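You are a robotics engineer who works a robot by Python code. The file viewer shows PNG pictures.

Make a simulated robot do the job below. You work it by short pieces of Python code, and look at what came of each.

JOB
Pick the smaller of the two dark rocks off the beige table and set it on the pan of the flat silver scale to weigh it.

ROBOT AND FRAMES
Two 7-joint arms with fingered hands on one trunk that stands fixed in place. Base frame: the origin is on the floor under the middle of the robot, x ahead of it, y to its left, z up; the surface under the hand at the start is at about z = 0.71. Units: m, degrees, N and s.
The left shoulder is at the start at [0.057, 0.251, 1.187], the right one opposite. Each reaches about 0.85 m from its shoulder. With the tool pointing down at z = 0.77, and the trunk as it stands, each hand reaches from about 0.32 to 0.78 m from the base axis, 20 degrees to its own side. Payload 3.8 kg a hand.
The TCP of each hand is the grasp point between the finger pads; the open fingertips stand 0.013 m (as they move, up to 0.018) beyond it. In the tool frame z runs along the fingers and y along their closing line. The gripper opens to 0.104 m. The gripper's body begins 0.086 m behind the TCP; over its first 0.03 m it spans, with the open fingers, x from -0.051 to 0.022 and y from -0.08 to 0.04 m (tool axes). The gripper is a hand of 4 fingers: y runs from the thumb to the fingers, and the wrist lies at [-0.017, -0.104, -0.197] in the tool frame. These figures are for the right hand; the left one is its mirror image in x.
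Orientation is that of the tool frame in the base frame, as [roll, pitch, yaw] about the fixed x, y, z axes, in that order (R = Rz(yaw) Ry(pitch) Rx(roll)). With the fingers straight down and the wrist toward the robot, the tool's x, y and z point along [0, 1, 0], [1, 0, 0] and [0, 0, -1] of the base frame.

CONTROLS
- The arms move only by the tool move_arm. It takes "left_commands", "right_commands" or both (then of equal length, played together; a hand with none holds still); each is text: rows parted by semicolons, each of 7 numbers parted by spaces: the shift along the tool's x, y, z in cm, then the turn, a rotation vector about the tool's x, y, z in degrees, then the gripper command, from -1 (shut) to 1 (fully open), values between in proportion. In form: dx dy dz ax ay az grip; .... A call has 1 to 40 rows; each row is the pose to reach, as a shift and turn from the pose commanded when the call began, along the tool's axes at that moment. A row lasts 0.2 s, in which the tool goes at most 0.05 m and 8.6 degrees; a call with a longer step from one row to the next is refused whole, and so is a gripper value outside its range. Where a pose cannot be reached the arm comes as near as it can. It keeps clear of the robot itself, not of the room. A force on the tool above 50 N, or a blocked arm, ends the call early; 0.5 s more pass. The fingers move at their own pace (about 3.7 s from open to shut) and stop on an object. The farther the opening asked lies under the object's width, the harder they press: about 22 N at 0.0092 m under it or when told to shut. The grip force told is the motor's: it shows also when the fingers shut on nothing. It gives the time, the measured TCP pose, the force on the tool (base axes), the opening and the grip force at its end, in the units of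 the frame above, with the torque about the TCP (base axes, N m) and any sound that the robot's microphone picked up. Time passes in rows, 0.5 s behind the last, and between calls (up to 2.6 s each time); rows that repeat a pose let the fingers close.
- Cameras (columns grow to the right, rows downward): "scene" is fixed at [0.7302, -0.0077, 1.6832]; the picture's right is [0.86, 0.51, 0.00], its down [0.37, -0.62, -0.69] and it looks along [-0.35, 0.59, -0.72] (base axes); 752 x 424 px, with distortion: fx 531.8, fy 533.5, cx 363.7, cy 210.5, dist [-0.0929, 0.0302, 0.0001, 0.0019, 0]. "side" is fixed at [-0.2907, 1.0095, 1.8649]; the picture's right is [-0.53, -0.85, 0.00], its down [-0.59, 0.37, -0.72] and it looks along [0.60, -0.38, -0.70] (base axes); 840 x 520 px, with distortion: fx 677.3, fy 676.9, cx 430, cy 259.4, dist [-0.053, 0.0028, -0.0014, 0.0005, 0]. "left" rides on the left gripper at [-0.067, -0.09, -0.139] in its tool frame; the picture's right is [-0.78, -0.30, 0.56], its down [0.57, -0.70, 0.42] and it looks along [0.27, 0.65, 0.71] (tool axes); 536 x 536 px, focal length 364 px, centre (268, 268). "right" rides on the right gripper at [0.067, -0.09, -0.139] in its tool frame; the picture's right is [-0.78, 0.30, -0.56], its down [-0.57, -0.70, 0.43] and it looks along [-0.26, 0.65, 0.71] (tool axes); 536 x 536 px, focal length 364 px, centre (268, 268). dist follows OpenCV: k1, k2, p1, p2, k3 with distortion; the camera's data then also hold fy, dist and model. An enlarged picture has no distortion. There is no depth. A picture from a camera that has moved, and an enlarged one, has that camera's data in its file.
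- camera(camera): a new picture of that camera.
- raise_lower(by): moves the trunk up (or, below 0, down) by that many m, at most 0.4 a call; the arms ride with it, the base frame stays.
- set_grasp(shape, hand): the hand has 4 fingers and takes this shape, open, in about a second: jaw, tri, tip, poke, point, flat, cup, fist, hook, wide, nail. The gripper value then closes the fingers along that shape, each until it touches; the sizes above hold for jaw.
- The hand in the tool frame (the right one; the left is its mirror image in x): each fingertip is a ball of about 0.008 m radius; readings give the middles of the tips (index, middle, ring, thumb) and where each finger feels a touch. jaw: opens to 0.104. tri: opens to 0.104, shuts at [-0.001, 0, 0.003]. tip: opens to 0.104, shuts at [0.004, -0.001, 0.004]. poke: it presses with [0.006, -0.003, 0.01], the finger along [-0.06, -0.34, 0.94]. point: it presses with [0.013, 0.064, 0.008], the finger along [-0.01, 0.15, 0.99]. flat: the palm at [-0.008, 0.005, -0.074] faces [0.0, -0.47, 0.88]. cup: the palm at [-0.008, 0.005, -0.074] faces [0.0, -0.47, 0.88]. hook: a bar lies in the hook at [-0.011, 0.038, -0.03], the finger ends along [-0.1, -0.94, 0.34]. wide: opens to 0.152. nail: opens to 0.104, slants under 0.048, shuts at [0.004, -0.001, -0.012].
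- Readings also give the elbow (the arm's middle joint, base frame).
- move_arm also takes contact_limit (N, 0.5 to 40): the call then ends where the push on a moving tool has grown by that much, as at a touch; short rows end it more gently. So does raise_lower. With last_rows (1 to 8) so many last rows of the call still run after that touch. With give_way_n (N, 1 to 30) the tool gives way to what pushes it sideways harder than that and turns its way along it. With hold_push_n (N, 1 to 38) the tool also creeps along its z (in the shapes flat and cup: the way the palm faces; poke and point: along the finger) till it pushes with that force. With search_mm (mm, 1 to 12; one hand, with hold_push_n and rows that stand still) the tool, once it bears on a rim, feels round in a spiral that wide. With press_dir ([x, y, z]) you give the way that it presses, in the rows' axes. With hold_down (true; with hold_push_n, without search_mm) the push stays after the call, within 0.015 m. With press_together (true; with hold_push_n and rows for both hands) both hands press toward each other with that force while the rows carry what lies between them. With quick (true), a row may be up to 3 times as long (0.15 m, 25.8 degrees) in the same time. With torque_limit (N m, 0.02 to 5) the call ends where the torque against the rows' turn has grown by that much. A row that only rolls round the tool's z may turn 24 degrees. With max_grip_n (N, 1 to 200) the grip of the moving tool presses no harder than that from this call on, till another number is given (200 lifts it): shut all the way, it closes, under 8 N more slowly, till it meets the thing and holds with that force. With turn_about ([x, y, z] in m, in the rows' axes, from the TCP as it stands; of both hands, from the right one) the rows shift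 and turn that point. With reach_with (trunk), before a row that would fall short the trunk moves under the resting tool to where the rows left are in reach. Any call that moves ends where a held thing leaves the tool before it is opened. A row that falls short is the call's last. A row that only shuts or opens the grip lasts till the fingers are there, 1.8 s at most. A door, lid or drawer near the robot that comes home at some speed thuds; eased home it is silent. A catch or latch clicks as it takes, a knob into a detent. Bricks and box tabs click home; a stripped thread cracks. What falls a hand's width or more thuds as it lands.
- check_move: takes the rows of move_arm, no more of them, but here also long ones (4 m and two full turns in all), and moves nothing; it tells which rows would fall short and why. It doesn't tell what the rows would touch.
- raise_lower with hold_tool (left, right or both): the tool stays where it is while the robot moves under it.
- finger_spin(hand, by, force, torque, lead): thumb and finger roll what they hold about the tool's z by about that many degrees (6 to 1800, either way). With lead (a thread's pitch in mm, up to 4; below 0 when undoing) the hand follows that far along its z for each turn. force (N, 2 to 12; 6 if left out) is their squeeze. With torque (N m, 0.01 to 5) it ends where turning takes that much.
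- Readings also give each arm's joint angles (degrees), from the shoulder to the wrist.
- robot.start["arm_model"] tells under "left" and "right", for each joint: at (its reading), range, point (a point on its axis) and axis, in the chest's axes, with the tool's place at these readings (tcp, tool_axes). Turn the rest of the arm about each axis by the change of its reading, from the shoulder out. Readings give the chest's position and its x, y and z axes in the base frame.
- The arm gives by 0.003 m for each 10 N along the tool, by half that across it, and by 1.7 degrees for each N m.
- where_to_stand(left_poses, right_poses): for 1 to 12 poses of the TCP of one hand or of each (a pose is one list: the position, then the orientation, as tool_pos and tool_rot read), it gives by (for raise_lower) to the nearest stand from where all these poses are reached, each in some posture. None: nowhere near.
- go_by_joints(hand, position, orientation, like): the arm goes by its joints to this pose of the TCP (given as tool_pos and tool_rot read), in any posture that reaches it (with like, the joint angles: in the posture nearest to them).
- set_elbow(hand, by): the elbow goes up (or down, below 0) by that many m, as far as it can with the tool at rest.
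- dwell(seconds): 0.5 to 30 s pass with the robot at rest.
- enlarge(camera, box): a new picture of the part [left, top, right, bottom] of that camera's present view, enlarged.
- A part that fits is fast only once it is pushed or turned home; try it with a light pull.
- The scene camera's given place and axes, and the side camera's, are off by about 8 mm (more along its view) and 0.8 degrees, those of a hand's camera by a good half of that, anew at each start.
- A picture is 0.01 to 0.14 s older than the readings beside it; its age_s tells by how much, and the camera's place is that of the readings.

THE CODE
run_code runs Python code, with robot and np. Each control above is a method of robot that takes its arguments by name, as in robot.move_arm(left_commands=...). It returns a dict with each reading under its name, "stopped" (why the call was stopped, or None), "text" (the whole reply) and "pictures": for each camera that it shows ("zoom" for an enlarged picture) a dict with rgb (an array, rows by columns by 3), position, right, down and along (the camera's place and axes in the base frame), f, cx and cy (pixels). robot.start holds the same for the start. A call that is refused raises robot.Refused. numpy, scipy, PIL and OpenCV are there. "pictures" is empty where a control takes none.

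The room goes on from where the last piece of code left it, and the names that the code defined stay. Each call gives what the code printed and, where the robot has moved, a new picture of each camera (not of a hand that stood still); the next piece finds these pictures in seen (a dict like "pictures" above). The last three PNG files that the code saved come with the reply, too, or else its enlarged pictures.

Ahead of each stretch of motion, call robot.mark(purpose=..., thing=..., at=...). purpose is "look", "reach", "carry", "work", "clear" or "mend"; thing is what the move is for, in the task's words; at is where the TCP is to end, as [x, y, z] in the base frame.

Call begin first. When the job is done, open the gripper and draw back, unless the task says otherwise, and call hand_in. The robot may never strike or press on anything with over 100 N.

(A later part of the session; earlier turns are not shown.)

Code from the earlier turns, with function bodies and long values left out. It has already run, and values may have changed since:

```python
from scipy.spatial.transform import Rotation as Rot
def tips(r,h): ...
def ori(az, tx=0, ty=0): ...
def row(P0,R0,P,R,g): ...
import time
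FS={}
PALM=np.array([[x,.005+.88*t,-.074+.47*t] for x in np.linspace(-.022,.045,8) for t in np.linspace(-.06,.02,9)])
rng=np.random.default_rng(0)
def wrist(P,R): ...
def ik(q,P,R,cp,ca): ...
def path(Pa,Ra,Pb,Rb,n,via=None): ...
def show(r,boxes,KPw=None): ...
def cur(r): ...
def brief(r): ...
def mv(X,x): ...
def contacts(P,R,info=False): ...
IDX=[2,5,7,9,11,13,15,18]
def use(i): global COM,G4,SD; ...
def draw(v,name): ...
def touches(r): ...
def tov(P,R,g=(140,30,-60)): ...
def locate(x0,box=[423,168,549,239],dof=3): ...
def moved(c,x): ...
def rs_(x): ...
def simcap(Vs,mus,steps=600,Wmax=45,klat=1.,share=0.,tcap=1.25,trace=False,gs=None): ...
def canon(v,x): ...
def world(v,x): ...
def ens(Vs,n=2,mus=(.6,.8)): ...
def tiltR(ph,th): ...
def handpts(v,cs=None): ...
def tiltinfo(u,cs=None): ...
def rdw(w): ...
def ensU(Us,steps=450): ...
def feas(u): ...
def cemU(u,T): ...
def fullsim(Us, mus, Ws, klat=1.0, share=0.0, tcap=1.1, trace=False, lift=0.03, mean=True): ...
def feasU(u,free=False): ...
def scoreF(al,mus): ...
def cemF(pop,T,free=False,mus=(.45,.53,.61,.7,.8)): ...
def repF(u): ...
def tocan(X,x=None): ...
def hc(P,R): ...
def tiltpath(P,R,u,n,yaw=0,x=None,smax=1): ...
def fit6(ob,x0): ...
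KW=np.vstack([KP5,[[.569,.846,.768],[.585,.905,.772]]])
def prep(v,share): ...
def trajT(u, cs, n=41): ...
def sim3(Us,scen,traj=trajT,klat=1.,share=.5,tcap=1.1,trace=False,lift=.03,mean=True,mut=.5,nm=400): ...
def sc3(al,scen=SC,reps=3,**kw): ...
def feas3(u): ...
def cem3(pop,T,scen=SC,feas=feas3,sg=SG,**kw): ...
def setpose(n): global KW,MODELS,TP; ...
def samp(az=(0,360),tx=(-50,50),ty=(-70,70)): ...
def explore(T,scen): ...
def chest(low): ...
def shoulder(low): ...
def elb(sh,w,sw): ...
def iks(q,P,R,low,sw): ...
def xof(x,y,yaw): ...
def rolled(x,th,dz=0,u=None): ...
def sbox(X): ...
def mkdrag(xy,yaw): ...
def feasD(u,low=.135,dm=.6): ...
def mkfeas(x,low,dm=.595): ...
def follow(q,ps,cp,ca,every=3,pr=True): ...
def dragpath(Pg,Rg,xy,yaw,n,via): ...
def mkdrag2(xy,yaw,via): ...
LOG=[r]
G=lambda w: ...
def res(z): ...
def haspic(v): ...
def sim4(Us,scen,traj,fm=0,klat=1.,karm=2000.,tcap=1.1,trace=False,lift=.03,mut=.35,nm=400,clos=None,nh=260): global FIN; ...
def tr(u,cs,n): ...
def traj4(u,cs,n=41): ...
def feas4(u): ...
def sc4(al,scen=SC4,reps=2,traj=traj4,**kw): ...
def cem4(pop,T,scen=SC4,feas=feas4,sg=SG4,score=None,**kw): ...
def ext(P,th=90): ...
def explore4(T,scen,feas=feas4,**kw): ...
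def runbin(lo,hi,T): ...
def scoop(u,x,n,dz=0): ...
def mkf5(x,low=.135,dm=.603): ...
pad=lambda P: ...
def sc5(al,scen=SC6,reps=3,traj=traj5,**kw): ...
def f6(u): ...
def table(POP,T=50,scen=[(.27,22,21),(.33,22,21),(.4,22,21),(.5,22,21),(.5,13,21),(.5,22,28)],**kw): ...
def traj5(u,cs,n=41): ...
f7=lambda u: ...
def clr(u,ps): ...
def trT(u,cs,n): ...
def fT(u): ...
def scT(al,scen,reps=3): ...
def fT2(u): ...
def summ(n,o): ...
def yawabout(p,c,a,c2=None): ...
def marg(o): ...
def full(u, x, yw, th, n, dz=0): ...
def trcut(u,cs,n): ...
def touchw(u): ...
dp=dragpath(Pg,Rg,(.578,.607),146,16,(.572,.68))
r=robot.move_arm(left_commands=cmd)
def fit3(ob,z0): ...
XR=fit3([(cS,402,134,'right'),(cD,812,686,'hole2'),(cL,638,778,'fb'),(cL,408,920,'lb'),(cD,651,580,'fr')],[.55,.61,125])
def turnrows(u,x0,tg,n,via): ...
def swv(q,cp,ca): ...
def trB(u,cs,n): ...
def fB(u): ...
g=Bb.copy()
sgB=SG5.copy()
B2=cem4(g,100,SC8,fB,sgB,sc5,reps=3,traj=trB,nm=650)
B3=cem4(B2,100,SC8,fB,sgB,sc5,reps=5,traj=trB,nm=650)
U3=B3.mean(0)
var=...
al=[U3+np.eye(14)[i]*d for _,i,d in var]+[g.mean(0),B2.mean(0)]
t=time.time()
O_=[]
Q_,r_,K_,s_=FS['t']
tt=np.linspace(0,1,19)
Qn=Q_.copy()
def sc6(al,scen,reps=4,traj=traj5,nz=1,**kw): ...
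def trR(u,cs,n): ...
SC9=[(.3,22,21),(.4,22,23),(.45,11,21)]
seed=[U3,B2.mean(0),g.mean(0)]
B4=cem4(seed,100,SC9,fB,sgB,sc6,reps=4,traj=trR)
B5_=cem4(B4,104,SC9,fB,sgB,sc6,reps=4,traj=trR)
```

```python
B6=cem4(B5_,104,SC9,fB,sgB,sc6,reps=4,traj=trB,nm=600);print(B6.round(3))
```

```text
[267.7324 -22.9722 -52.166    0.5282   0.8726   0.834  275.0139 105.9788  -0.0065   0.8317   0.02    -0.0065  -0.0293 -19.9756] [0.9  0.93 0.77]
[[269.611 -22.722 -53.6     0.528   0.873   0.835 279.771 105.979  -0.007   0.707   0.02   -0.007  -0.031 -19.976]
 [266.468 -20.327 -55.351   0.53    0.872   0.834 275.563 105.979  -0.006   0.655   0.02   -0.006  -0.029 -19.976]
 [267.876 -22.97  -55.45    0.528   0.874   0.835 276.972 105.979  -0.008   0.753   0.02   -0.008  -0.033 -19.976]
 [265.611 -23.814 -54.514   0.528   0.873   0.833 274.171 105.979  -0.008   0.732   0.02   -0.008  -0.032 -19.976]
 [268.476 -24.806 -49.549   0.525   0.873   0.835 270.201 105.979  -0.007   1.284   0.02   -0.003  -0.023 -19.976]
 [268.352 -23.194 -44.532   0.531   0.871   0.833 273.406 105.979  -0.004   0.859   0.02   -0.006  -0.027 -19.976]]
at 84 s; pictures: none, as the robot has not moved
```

```python
al=[U3,g.mean(0),B4.mean(0),B5_.mean(0),B6.mean(0)]+seed[3:]
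for tr_,nm in ((trR,500),(trB,800)):
    t=time.time();O_=[]
    while time.time()-t<48: O_.append(sc6(al,[(.3,22,21),(.4,22,21),(.5,22,21),(.5,11,21)],reps=4,traj=tr_,nm=nm))
    print(len(O_))
    for u,s_ in zip(al,np.mean(O_,0)): print(u[:6].round(3),s_.round(2))
U6=B6.mean(0);contacts(U6[3:6],ori(*U6[:3]),True);draw(U6[:6],'a.png')
```

```text
22
[272.109 -28.201 -50.3     0.524   0.868   0.838] [0.38 0.74 0.83 0.7 ]
[270.252 -24.944 -48.862   0.527   0.868   0.834] [0.65 0.88 0.92 0.88]
[272.12  -21.325 -57.696   0.53    0.869   0.832] [0.87 0.92 0.92 0.85]
[268.795 -21.748 -49.559   0.53    0.872   0.833] [0.88 0.92 0.93 0.92]
[267.732 -22.972 -52.166   0.528   0.873   0.834] [0.76 0.92 0.92 0.86]
[272.109 -18.    -50.3     0.524   0.87    0.826] [0.72 0.88 0.91 0.75]
[272.109 -12.    -50.3     0.524   0.87    0.82 ] [0.71 0.85 0.89 0.62]
[272.109 -22.    -50.3     0.524   0.871   0.831] [0.66 0.88 0.9  0.83]
16
[272.109 -28.201 -50.3     0.524   0.868   0.838] [0.29 0.69 0.81 0.79]
[270.252 -24.944 -48.862   0.527   0.868   0.834] [0.26 0.61 0.81 0.79]
[272.12  -21.325 -57.696   0.53    0.869   0.832] [0.62 0.89 0.9  0.73]
[268.795 -21.748 -49.559   0.53    0.872   0.833] [0.61 0.84 0.89 0.85]
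[267.732 -22.972 -52.166   0.528   0.873   0.834] [0.61 0.83 0.91 0.9 ]
[272.109 -18.    -50.3     0.524   0.87    0.826] [0.66 0.87 0.9  0.73]
[272.109 -12.    -50.3     0.524   0.87    0.82 ] [0.55 0.83 0.89 0.53]
[272.109 -22.    -50.3     0.524   0.871   0.831] [0.6  0.85 0.89 0.81]
 palm 0.0304
  t [0.5348 0.9113 0.8558] [0.11 0.86 0.5 ] seg 16 ang 4.0 clear 0.028 table 0.081
  i [0.5417 0.8263 0.8391] [-0.01 -0.99  0.17] seg 8 ang -1.2 clear 0.012 table 0.043
  m [0.5334 0.817  0.7979] [-0.05 -0.97  0.22] seg 18 ang -8.8 clear 0.010 table 0.026
  r [0.5475 0.8206 0.7867] [ 0.48 -0.74 -0.48] seg 18 ang -8.8 clear 0.011 table 0.010
at 84 s; pictures: a.png
```

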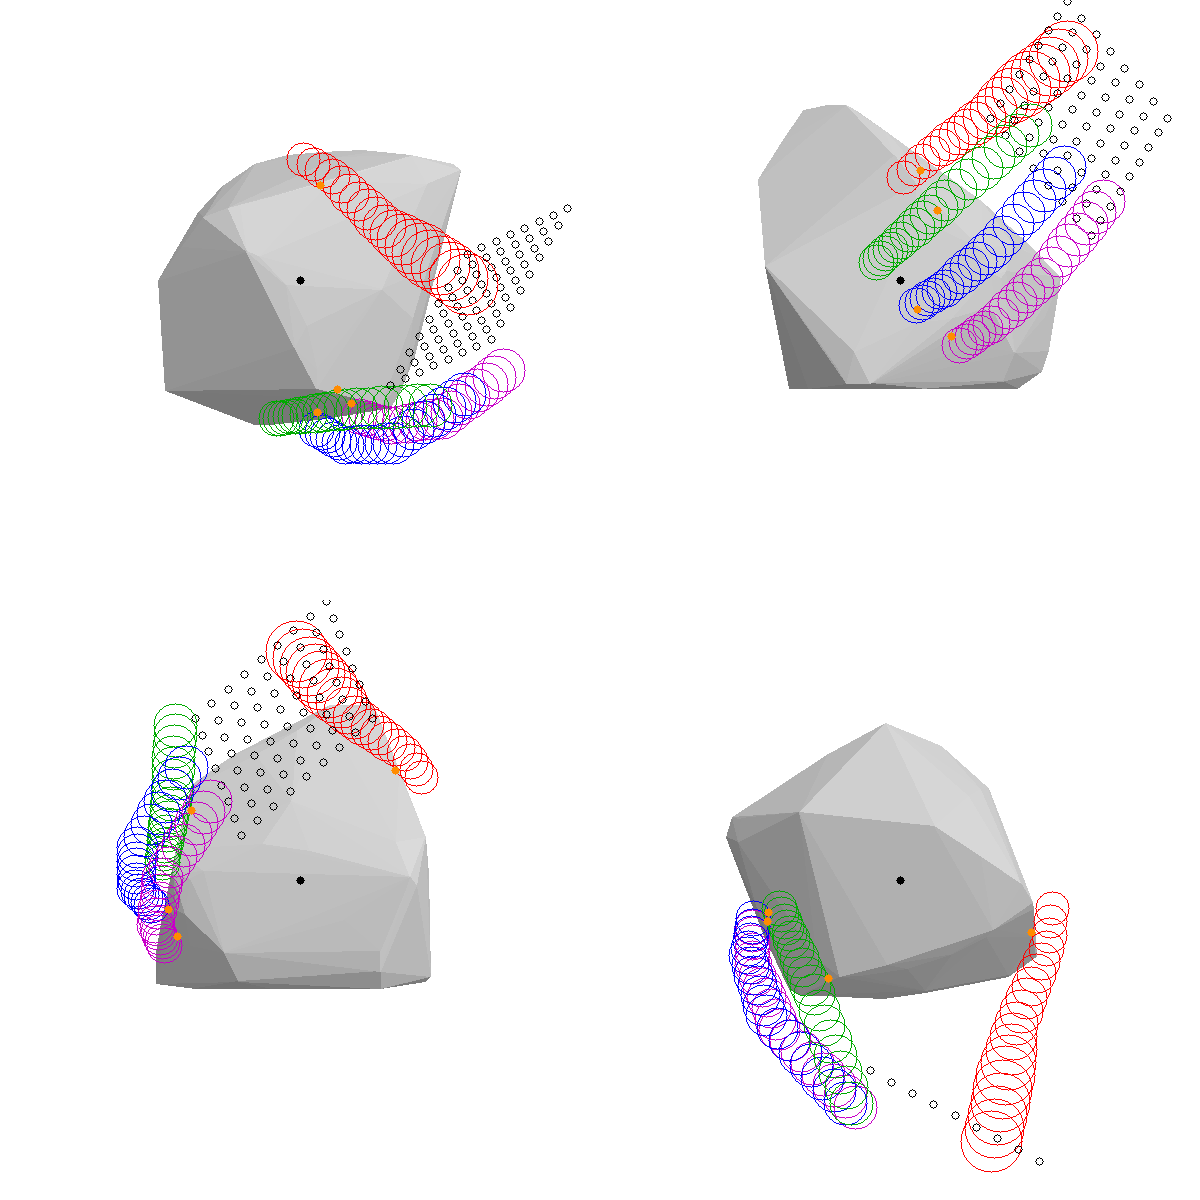

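```python
UB=np.array([270,-20.5,-53,.528,.8705,.831,277,105,-.0055,1.1,.03,0,-.028,0]);contacts(UB[3:6],ori(*UB[:3]),True)
v=world(UB[:6],XR);Pg,Rg=v[3:],ori(*v[:3]);Pp=Pg-.018*Rg[:,2]+[0,0,.003]
Pc,Rc=dp[-1];pa=[(Pc+[0,0,.004],Rc),(Pc+[0,0,.011],Rc)]+path(Pc+[0,0,.011],Rc,Pp,Rg,15,via=Pg-.05*Rg[:,2]+[.03,0,.04])
cl=np.array([hc(*p) for p in pa]);print(cl[:3],cl.min(0))
o_=follow(r['left_joint angles'],pa,np.array(r['chest position']),np.array(r['chest axes']),pr=False);q=summ('in',o_);print([elb(shoulder(.06),wrist(Pp,Rg),s)[1:] for s in (28,45,60)])
assert cl[2:].min()>.008 and o_[:,10].min()>.03
robot.mark(purpose='reach',thing='the smaller dark rock',at=Pg.round(3).tolist())
r=robot.move_arm(left_commands=';'.join(row(Pc,Rc,P,R,1) for P,R in pa));print(r['stopped'],np.array(r['left_tool_pos'])-Pp,r['left_wrist_force'],r['left_elbow'])
if r['stopped'] is None:
    r=robot.raise_lower(by=.075,hold_tool='left');print(r['stopped'],np.array(r['left_tool_pos'])-Pp,r['left_elbow'])
    e=elb(shoulder(.06),wrist(Pp,Rg),28)[0]
    r=robot.set_elbow(hand='left',by=e[2]-r['left_elbow'][2]);brief(r)
o=show(r,{'scene':[350,235,520,360],'side':[290,250,470,385],'left':[0,0,536,536]},mv(KW,XR))
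```

```text
palm 0.0295
  t [0.5371 0.9104 0.8544] [0.16 0.8  0.57] seg 15 ang 2.5 clear 0.023 table 0.077
  i [0.5433 0.8265 0.8384] [ 0.04 -0.98  0.17] seg 8 ang 0.2 clear 0.013 table 0.043
  m [0.5345 0.8168 0.7978] [-0.06 -0.97  0.22] seg 18 ang -6.5 clear 0.013 table 0.026
  r [0.5475 0.8216 0.7861] [ 0.48 -0.73 -0.49] seg 18 ang -5.8 clear 0.014 table 0.010
[[ 0.015  0.006 -0.004  0.03  -0.01   0.055]
 [ 0.021  0.01   0.001  0.034 -0.005  0.062]
 [ 0.027  0.017  0.008  0.034  0.002  0.066]] [ 0.015  0.006 -0.004  0.011 -0.01   0.024]
  in     min [  52.   50.  -55.   63.   20. -115.   17.] max [ 75.  94. -43.  95. 137. -41. 138.] elbow z 0.959 ball 0.057 err 0.002 [0.15 0.57 1.03]
[(np.float64(0.052051054238237415), np.float64(0.5885051202619418)), (np.float64(0.04395007827062433), np.float64(0.5885051202619418)), (np.float64(0.0477321029966635), np.float64(0.5885051202619418))]
Traceback (most recent call last):
  File "code144", line 6, in <module>
    assert cl[2:].min()>.008 and o_[:,10].min()>.03
           ^^^^^^^^^^^^^^^^^^^^^^^^^^^^^^^^^^^^^^^^
AssertionError
at 84 s; pictures: none, as the robot has not moved
```

```python
up=Pc+[.002,0,.022];pa=[(Pc+[0,0,.008],Rc),(up,Rc)]+path(up,Rc,Pp,Rg,15,via=Pg-.05*Rg[:,2]+[.03,0,.04])
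cl=np.array([hc(*p) for p in pa]);print(cl.min(1))
o_=follow(r['left_joint angles'],pa,np.array(r['chest position']),np.array(r['chest axes']),pr=False);q=summ('in',o_);e=elb(shoulder(.06),wrist(Pp,Rg),28)[0]
assert cl[2:].min()>.008 and o_[:,10].min()>.03
robot.mark(purpose='reach',thing='the smaller dark rock',at=Pg.round(3).tolist())
r=robot.move_arm(left_commands=';'.join(row(Pc,Rc,P,R,1) for P,R in pa));print(r['stopped'],np.array(r['left_tool_pos'])-Pp,r['left_wrist_force'],r['left_elbow'])
if r['stopped'] is None:
    r=robot.raise_lower(by=.075,hold_tool='left');print(r['stopped'],np.array(r['left_tool_pos'])-Pp,r['left_elbow'])
    r=robot.set_elbow(hand='left',by=e[2]-r['left_elbow'][2]);brief(r)
o=show(r,{'scene':[350,235,520,360],'side':[290,250,470,385],'left':[0,0,536,536]},mv(KW,XR))
```

```text
[-0.006  0.003  0.01   0.02   0.03   0.033  0.029  0.024  0.016  0.013  0.013  0.022  0.029  0.026  0.024  0.022  0.02 ]
  in     min [  57.   50.  -57.   63.   21. -115.   17.] max [ 78.  94. -47.  95. 138. -41. 138.] elbow z 0.961 ball 0.059 err 0.004 [0.15 0.57 1.03]
None [-0.0015  0.0001 -0.0012] [0.4, 0.0, 0.1] [0.1406, 0.5733, 1.0345]
None [-0.0001 -0.0005 -0.003 ] [0.1596, 0.5565, 1.0728]
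clock: 92.7
left_tool_pos: [0.5443, 0.6118, 0.8416]
left_tool_rot: [-148.0, 48.4, 148.5]
left_wrist_force: [1.0, -0.5, 0.2]
left_moment: [-0.01, 0.02, 0.0]
left_width: 0.1518
left_finger_force: 0.1
left_shape: wide
left_fingertips: [[-0.0153, 0.0815, -0.014], [0.0115, 0.0843, -0.0133], [0.0356, 0.084, -0.0173], [-0.0003, -0.084, -0.0146]]
left_joint angles: [35.1, 49.6, 22.4, 50.9, 72.6, -79.7, 17.2]
left_elbow: [0.1886, 0.5042, 0.9603]
trunk travel left (down, up): [-0.279, 0.477]
chest position: [0.0598, 0.0019, 1.1275]
chest axes: [[0.9887, -0.0002, -0.1501], [-0.0001, 1.0, -0.0017], [0.1501, 0.0017, 0.9887]]
stopped None
at 93 s; pictures: scene, right, left, side, v_scene.png, v_side.png, v_left.png
```

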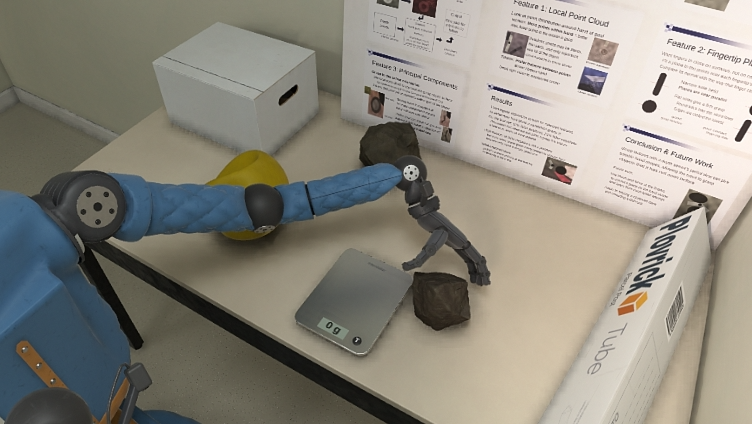

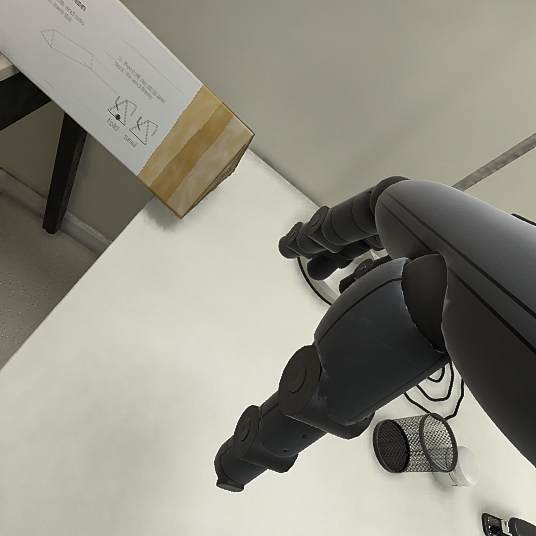

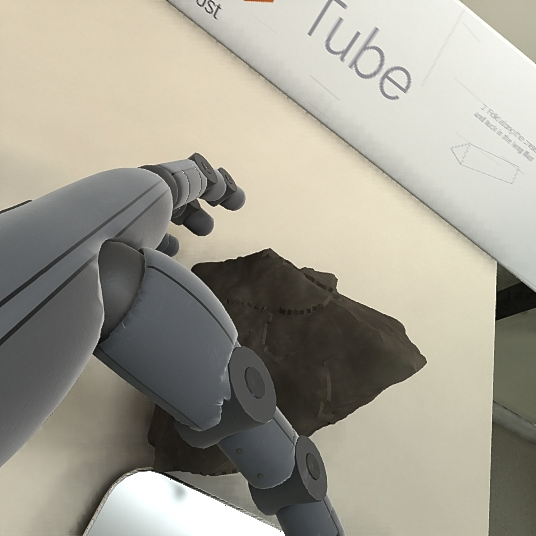

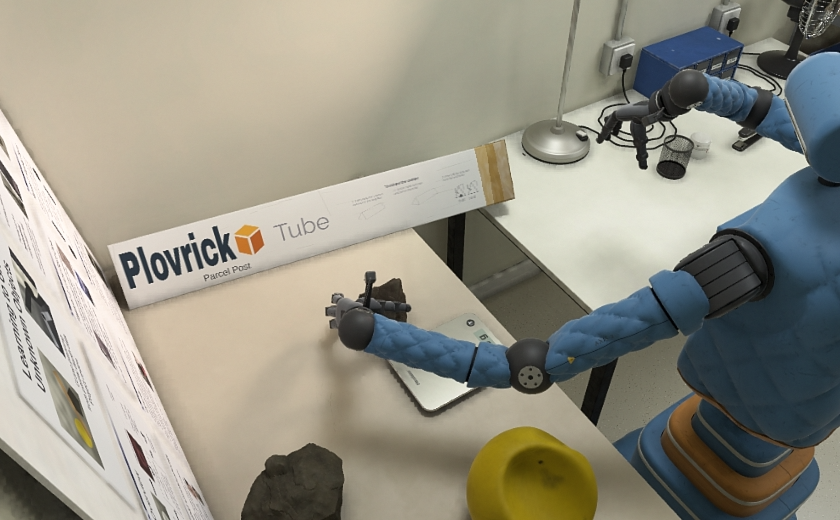

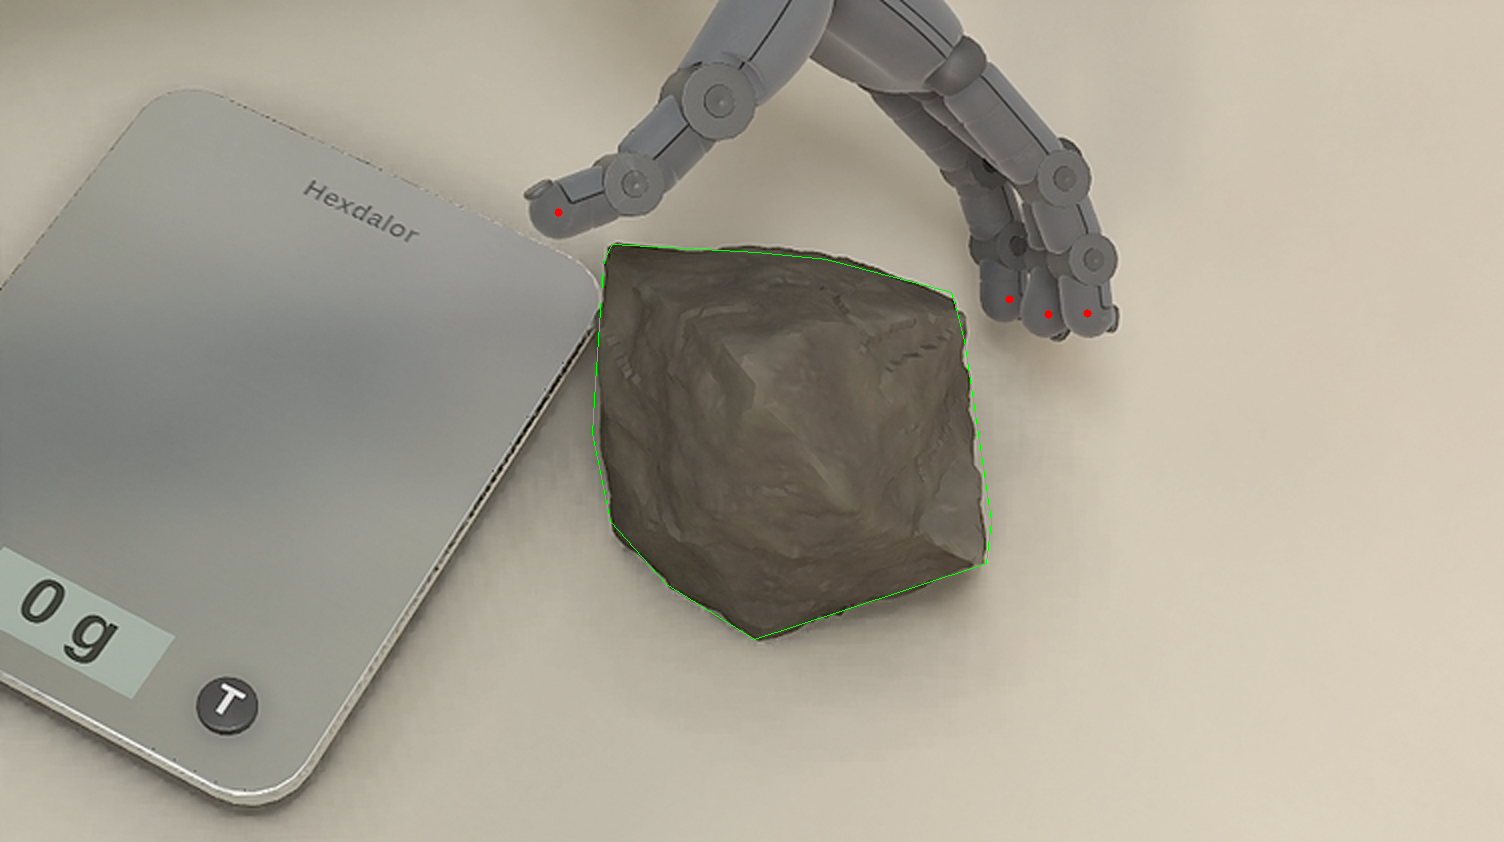

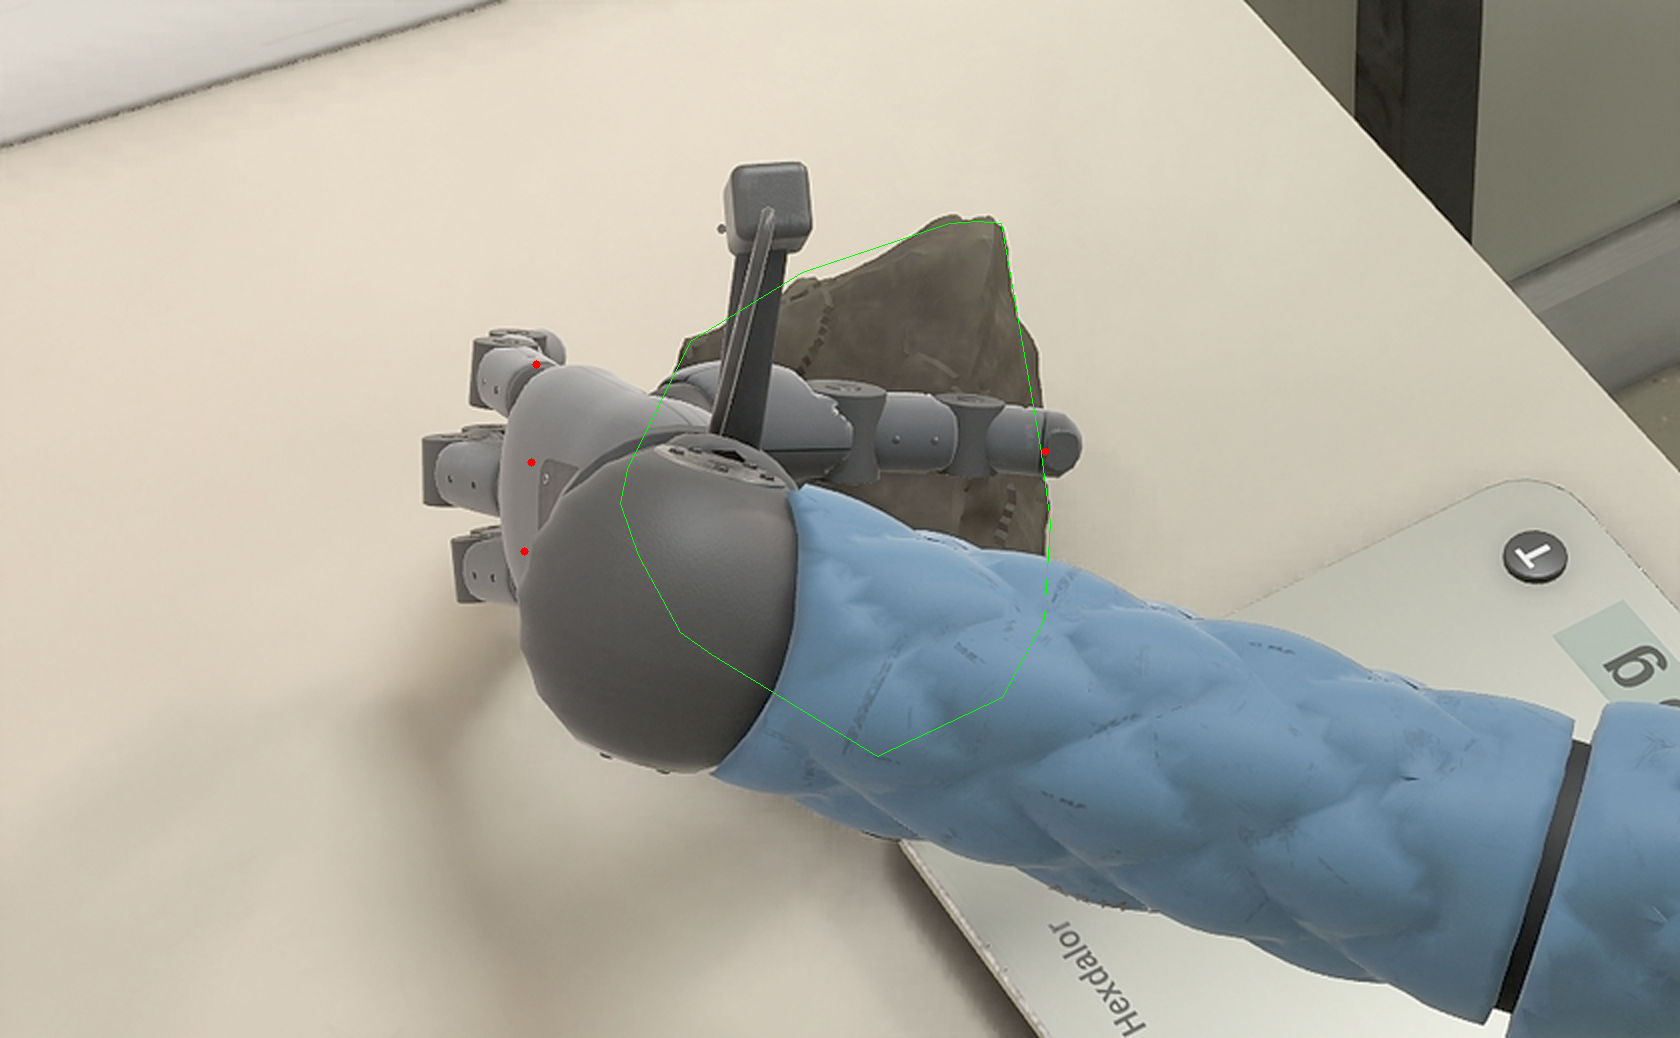

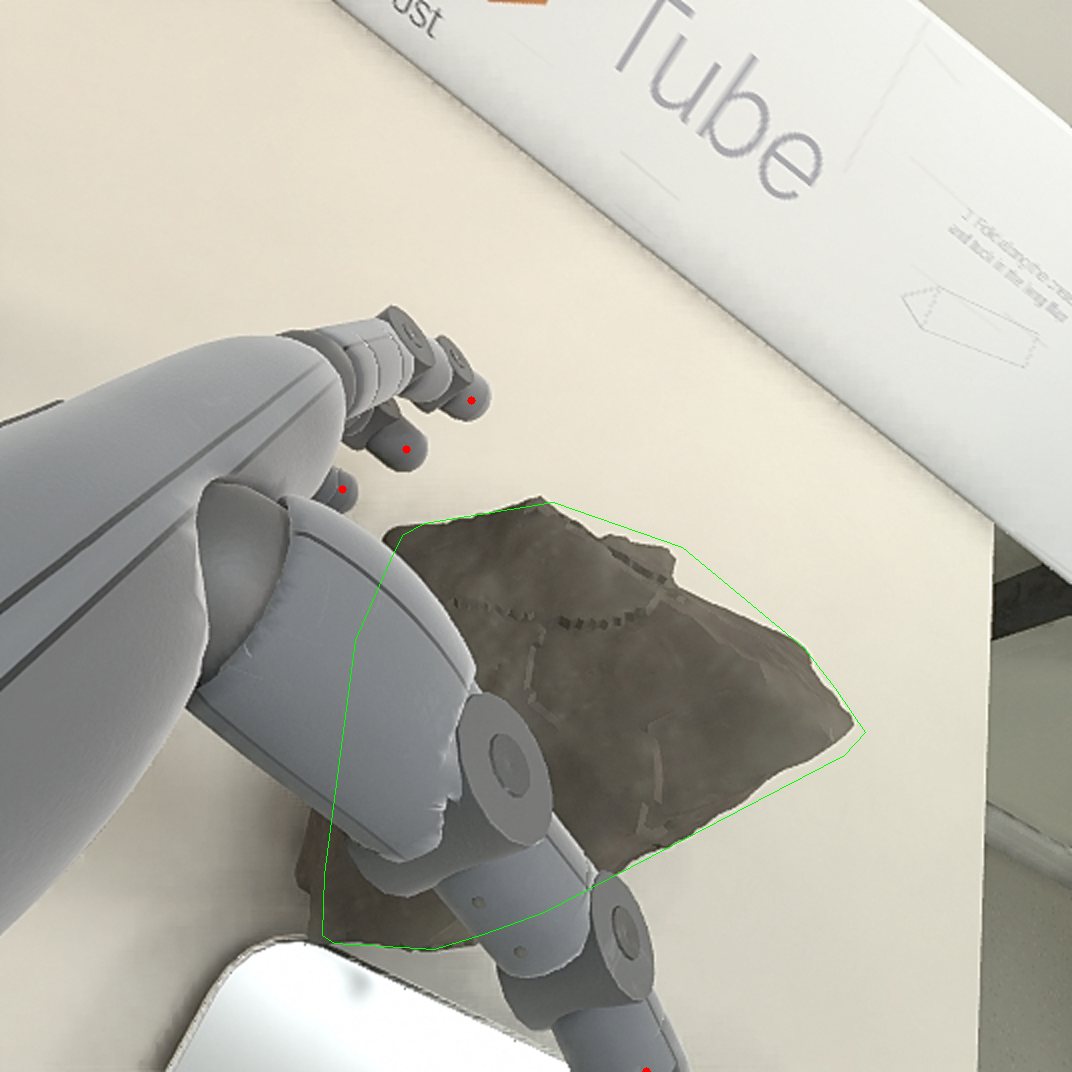

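```python
O93=o;Pc=(Pp+cur(r)[0])/2;print(cur(r)[0]-Pp,np.degrees(Rot.from_matrix(cur(r)[1].T@Rg).as_rotvec()))
cmd=';'.join(row(Pc,Rg,Pc+(Pg-Pc)*s,Rg,1) for s in (.4,.75,1))
robot.mark(purpose='reach',thing='the smaller dark rock',at=Pg.round(3).tolist())
r=robot.move_arm(left_commands=cmd,contact_limit=4);ra=r
if r['stopped'] is None:
    r=robot.move_arm(left_commands='0 0 0 0 0 0 -1',max_grip_n=200)
print(ra['stopped'],cur(ra)[0]-Pg,ra['left_wrist_force']);brief(r);touches(r);LOG.append(r);print(tocan(tips(r,'left'),XR),touchw(UB))
o=show(r,{'scene':[370,225,520,345],'side':[300,255,450,365],'left':[0,0,536,536]},mv(KW,XR))
```

```text
[-0.     -0.0008 -0.0025] [-0.1837 -0.0355 -0.0143]
None [ 0.0003 -0.0001  0.    ] [-0.2, 0.1, -0.3]
clock: 97.0
left_tool_pos: [0.5496, 0.5991, 0.831]
left_tool_rot: [-148.4, 48.3, 148.1]
left_wrist_force: [0.6, 1.3, 1.3]
left_mean force: [1.06, 1.16, -0.03]
left_moment: [0.09, -0.11, -0.02]
left_width: 0.1068
left_finger_force: 22.0
left_shape: wide
left_fingertips: [[-0.0124, 0.0551, 0.0042], [0.011, 0.0666, -0.0003], [0.0355, 0.0679, -0.005], [-0.0004, -0.0528, 0.0032]]
left_touch: [[-0.009, 0.0436, -0.0173], [0.0135, 0.0617, 0.0024], [0.0327, 0.064, -0.0029], [-0.0005, -0.0464, -0.0103]]
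left_joint angles: [33.1, 47.9, 22.5, 53.5, 72.3, -78.0, 18.3]
left_elbow: [0.1883, 0.496, 0.9478]
left joints allow a turn about the tool's z of: [30.0, -60.0]
trunk travel left (down, up): [-0.279, 0.477]
chest position: [0.0598, 0.002, 1.1275]
chest axes: [[0.9887, -0.0003, -0.1501], [0.0, 1.0, -0.0019], [0.1501, 0.0018, 0.9887]]
stopped None
i [0.5842 0.632  0.8323] [ 0.67 -0.49 -0.55] 0.0246
m [0.5909 0.6338 0.7981] [0.74 0.61 0.28] 0.0061
r [0.5804 0.6459 0.7859] [ 0.18  0.89 -0.43] 0.0052
t [0.5109 0.583  0.8534] [-0.1  -0.92 -0.37] 0.0149
[[0.5172 0.8156 0.8187]
 [0.5349 0.8103 0.7997]
 [0.5534 0.8149 0.7837]
 [0.5256 0.9199 0.8479]] ({'t': np.float64(0.055825701290912536), 'i': np.float64(0.05844368551868939), 'm': np.float64(0.06816960767662011), 'r': np.float64(0.06795774761183171)}, np.float64(0.10313234788856729))
at 97 s; pictures: scene, left, side, v_scene.png, v_side.png, v_left.png
```

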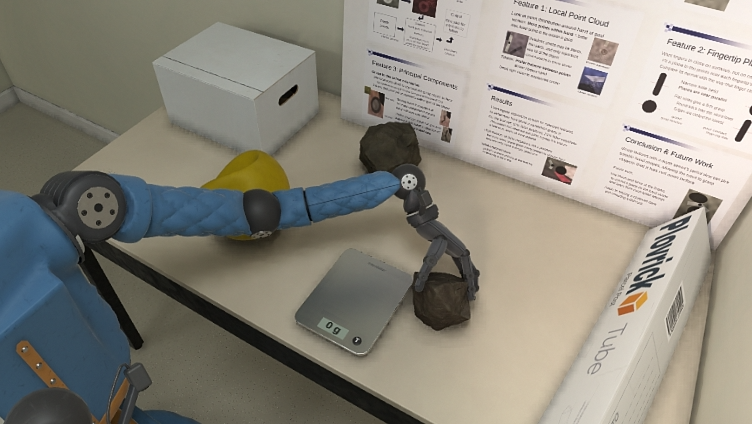

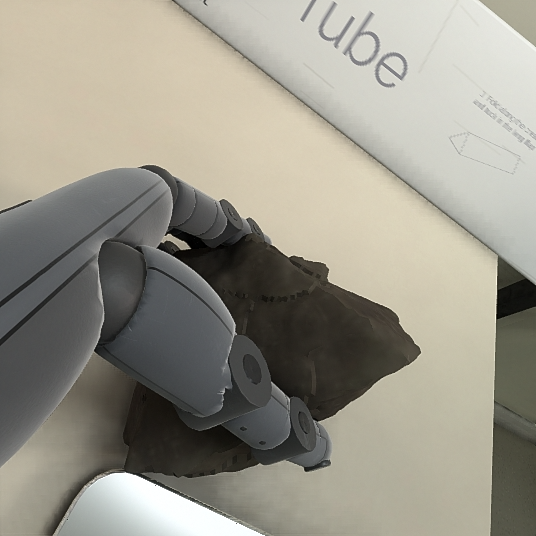

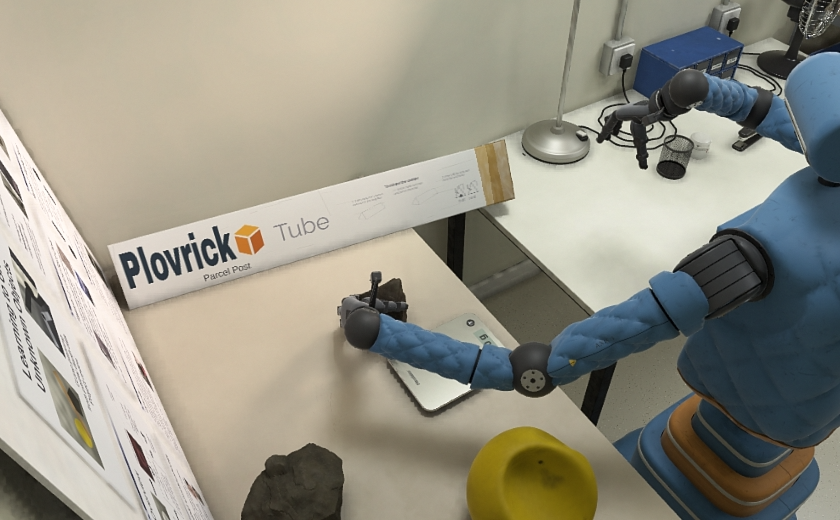

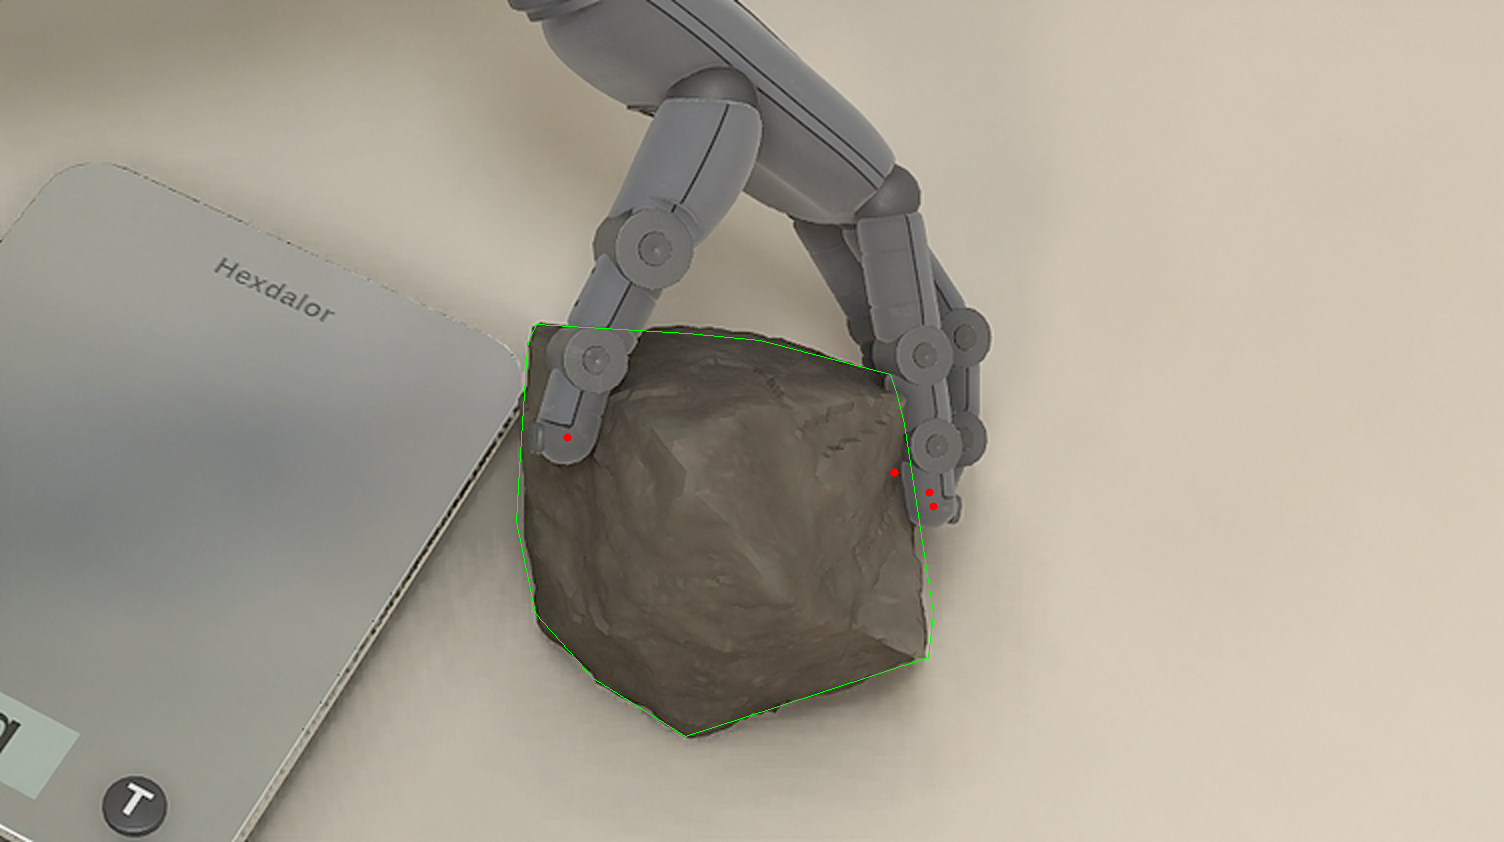

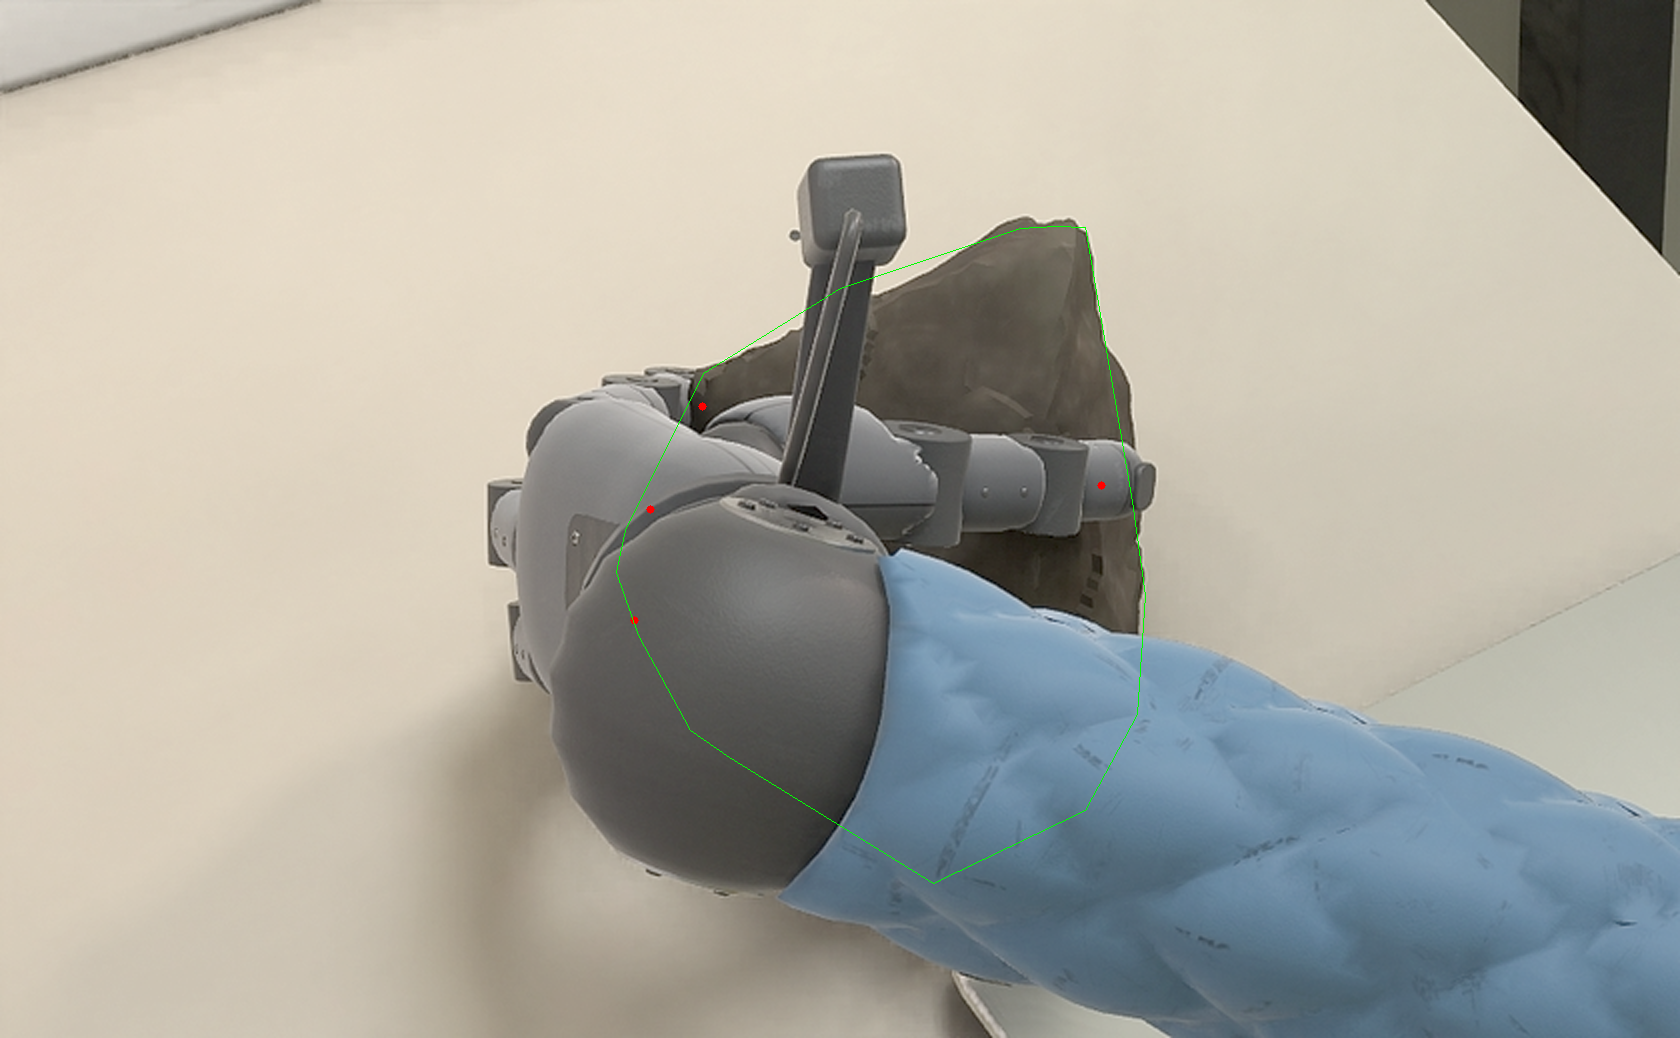

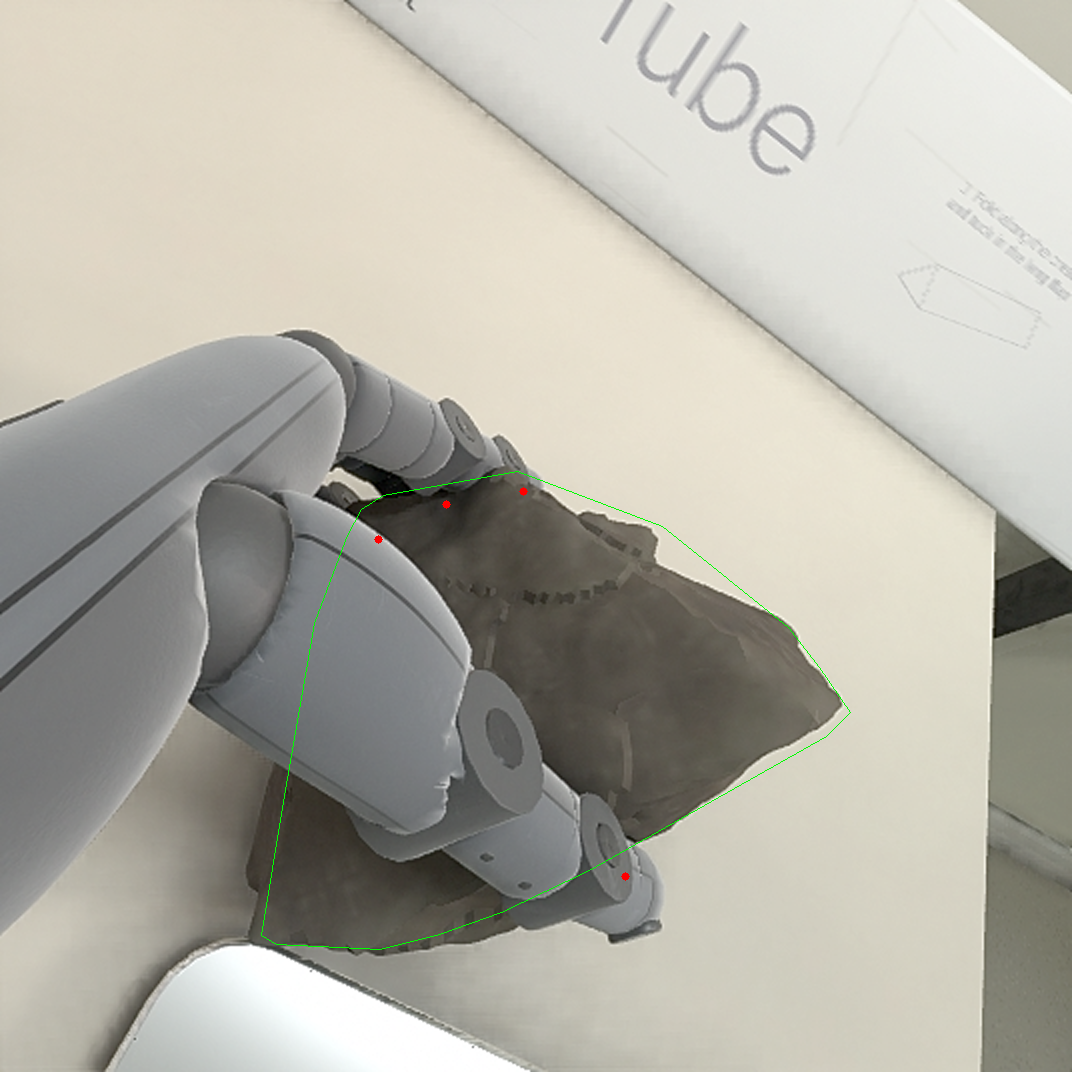

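```python
rG=r;OG=o;KT=(mv(KW,XR)-cur(r)[0])@cur(r)[1];q0=np.array(r['left_joint angles']);cpB,caB=np.array(r['chest position']),np.array(r['chest axes'])
for tg,yw in (((.578,.64,200),18),((.575,.655,208),15),((.575,.67,215),15)):
    ya=turnrows(UB,XR,tg,11,(.582,.605));sp=full(UB,xof(*tg),yw,88,12);print(tg,clr(UB,ya+sp),wrist(*sp[-1]).round(3))
    q=summ('yaw',follow(q0,ya,cpB,caB,pr=False));qs=summ('roll',follow(q,sp,cpB,caB,pr=False))
    for low in (.06,-.03):
        cp,ca=chest(low)
        for cy,fy in ((255,210),):
            sd_=full(UB,xof(.41,.545,fy),cy-fy,80,12,.018)[::-1];cr=path(*sp[-1],*sd_[0],10)
            q=summ('c1',follow(qs,cr[:5],cpB,caB,pr=False))
            for l in np.linspace(.06,low,4): q=ik(q,*cr[4],*chest(l))[0]
            q=summ('c2 %.2f'%low,follow(q,cr[5:],cp,ca,pr=False));q=summ('down',follow(q,sd_,cp,ca,pr=False))
```

```text
(0.578, 0.64, 200) scale: hand 0.038 rock 0.015  big 0.065 [0.329 0.708 0.905]
  yaw    min [ 18.  26.  24.  60.  -4. -73.  27.] max [ 29.  46.  27.  90.  69. -62. 112.] elbow z 0.863 ball 0.015 err 0.000 [0.19 0.4  0.86]
  roll   min [ 26.  26.  24.  60.  -4. -75. 112.] max [ 40.  28.  68.  89.  48. -72. 114.] elbow z 0.863 ball 0.078 err 0.000 [0.23 0.43 0.9 ]
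  c1     min [ 30.   4.  69.  68.  35. -75. 118.] max [ 38.  24.  72. 104.  46. -74. 133.] elbow z 0.831 ball 0.066 err 0.000 [0.2  0.3  0.83]
  c2 0.06 min [ 27. -16.  73. 112.  20. -73. 136.] max [ 29.  -1.  75. 130.  31. -68. 141.] elbow z 0.824 ball 0.065 err 0.000 [0.18 0.19 0.83]
  down   min [  6. -16.  34. 130. -17. -93. 109.] max [ 27.   4.  75. 133.  20. -68. 141.] elbow z 0.806 ball 0.078 err 0.000 [0.09 0.29 0.81]
  c1     min [ 30.   4.  69.  68.  35. -75. 118.] max [ 38.  24.  72. 104.  46. -74. 133.] elbow z 0.831 ball 0.066 err 0.000 [0.2  0.3  0.83]
  c2 -0.03 min [ 24. -20.  75.  95.  26. -59. 123.] max [ 25.  -3.  79. 114.  36. -52. 128.] elbow z 0.916 ball 0.065 err 0.000 [0.16 0.17 0.93]
  down   min [ 10. -20.  44. 114. -25. -72.  98.] max [ 24. -13.  79. 119.  26. -52. 128.] elbow z 0.903 ball 0.078 err 0.000 [0.1  0.19 0.9 ]
(0.575, 0.655, 208) scale: hand 0.038 rock 0.015  big 0.058 [0.317 0.7   0.905]
  yaw    min [ 18.  25.  23.  61. -12. -74.  29.] max [ 29.  46.  27.  90.  69. -62. 118.] elbow z 0.864 ball 0.014 err 0.000 [0.2  0.4  0.87]
  roll   min [ 29.  25.  23.  65. -12. -75. 117.] max [ 39.  26.  70.  87.  46. -72. 118.] elbow z 0.866 ball 0.075 err 0.000 [0.23 0.42 0.89]
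  c1     min [ 30.   3.  71.  72.  33. -73. 120.] max [ 37.  22.  73. 105.  44. -73. 134.] elbow z 0.832 ball 0.065 err 0.000 [0.2  0.3  0.83]
  c2 0.06 min [ 28. -16.  74. 112.  20. -72. 136.] max [ 29.  -1.  76. 130.  30. -69. 140.] elbow z 0.825 ball 0.064 err 0.000 [0.19 0.19 0.83]
  down   min [  7. -16.  34. 130. -18. -93. 108.] max [ 28.   3.  76. 133.  20. -69. 140.] elbow z 0.805 ball 0.078 err 0.000 [0.09 0.28 0.81]
  c1     min [ 30.   3.  71.  72.  33. -73. 120.] max [ 37.  22.  73. 105.  44. -73. 134.] elbow z 0.832 ball 0.065 err 0.000 [0.2  0.3  0.83]
  c2 -0.03 min [ 25. -20.  76.  96.  26. -58. 123.] max [ 25.  -4.  80. 114.  35. -52. 128.] elbow z 0.918 ball 0.064 err 0.000 [0.16 0.17 0.93]
  down   min [ 10. -20.  45. 114. -25. -71.  98.] max [ 25. -14.  80. 119.  26. -52. 128.] elbow z 0.904 ball 0.078 err 0.000 [0.1  0.19 0.9 ]
(0.575, 0.67, 215) scale: hand 0.040 rock 0.015  big 0.062 [0.313 0.683 0.905]
  yaw    min [ 17.  25.  22.  62. -18. -75.  29.] max [ 32.  46.  27.  89.  69. -62. 124.] elbow z 0.866 ball 0.013 err 0.000 [0.22 0.4  0.87]
  roll   min [ 32.  22.  22.  71. -18. -75. 122.] max [ 38.  25.  71.  84.  42. -68. 124.] elbow z 0.873 ball 0.078 err 0.000 [0.23 0.4  0.88]
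  c1     min [ 31.   2.  71.  76.  31. -70. 124.] max [ 36.  19.  73. 106.  41. -68. 136.] elbow z 0.831 ball 0.068 err 0.000 [0.2  0.29 0.83]
  c2 0.06 min [ 27. -16.  74. 113.  20. -70. 137.] max [ 30.  -2.  76. 130.  28. -68. 141.] elbow z 0.825 ball 0.066 err 0.000 [0.19 0.19 0.83]
  down   min [  6. -16.  34. 130. -17. -93. 109.] max [ 27.   4.  76. 133.  20. -68. 141.] elbow z 0.805 ball 0.078 err 0.000 [0.09 0.29 0.81]
  c1     min [ 31.   2.  71.  76.  31. -70. 124.] max [ 36.  19.  73. 106.  41. -68. 136.] elbow z 0.831 ball 0.068 err 0.000 [0.2  0.29 0.83]
  c2 -0.03 min [ 24. -20.  76.  96.  26. -55. 125.] max [ 25.  -4.  79. 114.  33. -52. 129.] elbow z 0.917 ball 0.066 err 0.000 [0.16 0.17 0.92]
  down   min [ 10. -20.  44. 114. -25. -72.  99.] max [ 24. -13.  79. 119.  26. -52. 129.] elbow z 0.902 ball 0.078 err 0.000 [0.1 0.2 0.9]
at 97 s; pictures: none, as the robot has not moved
```

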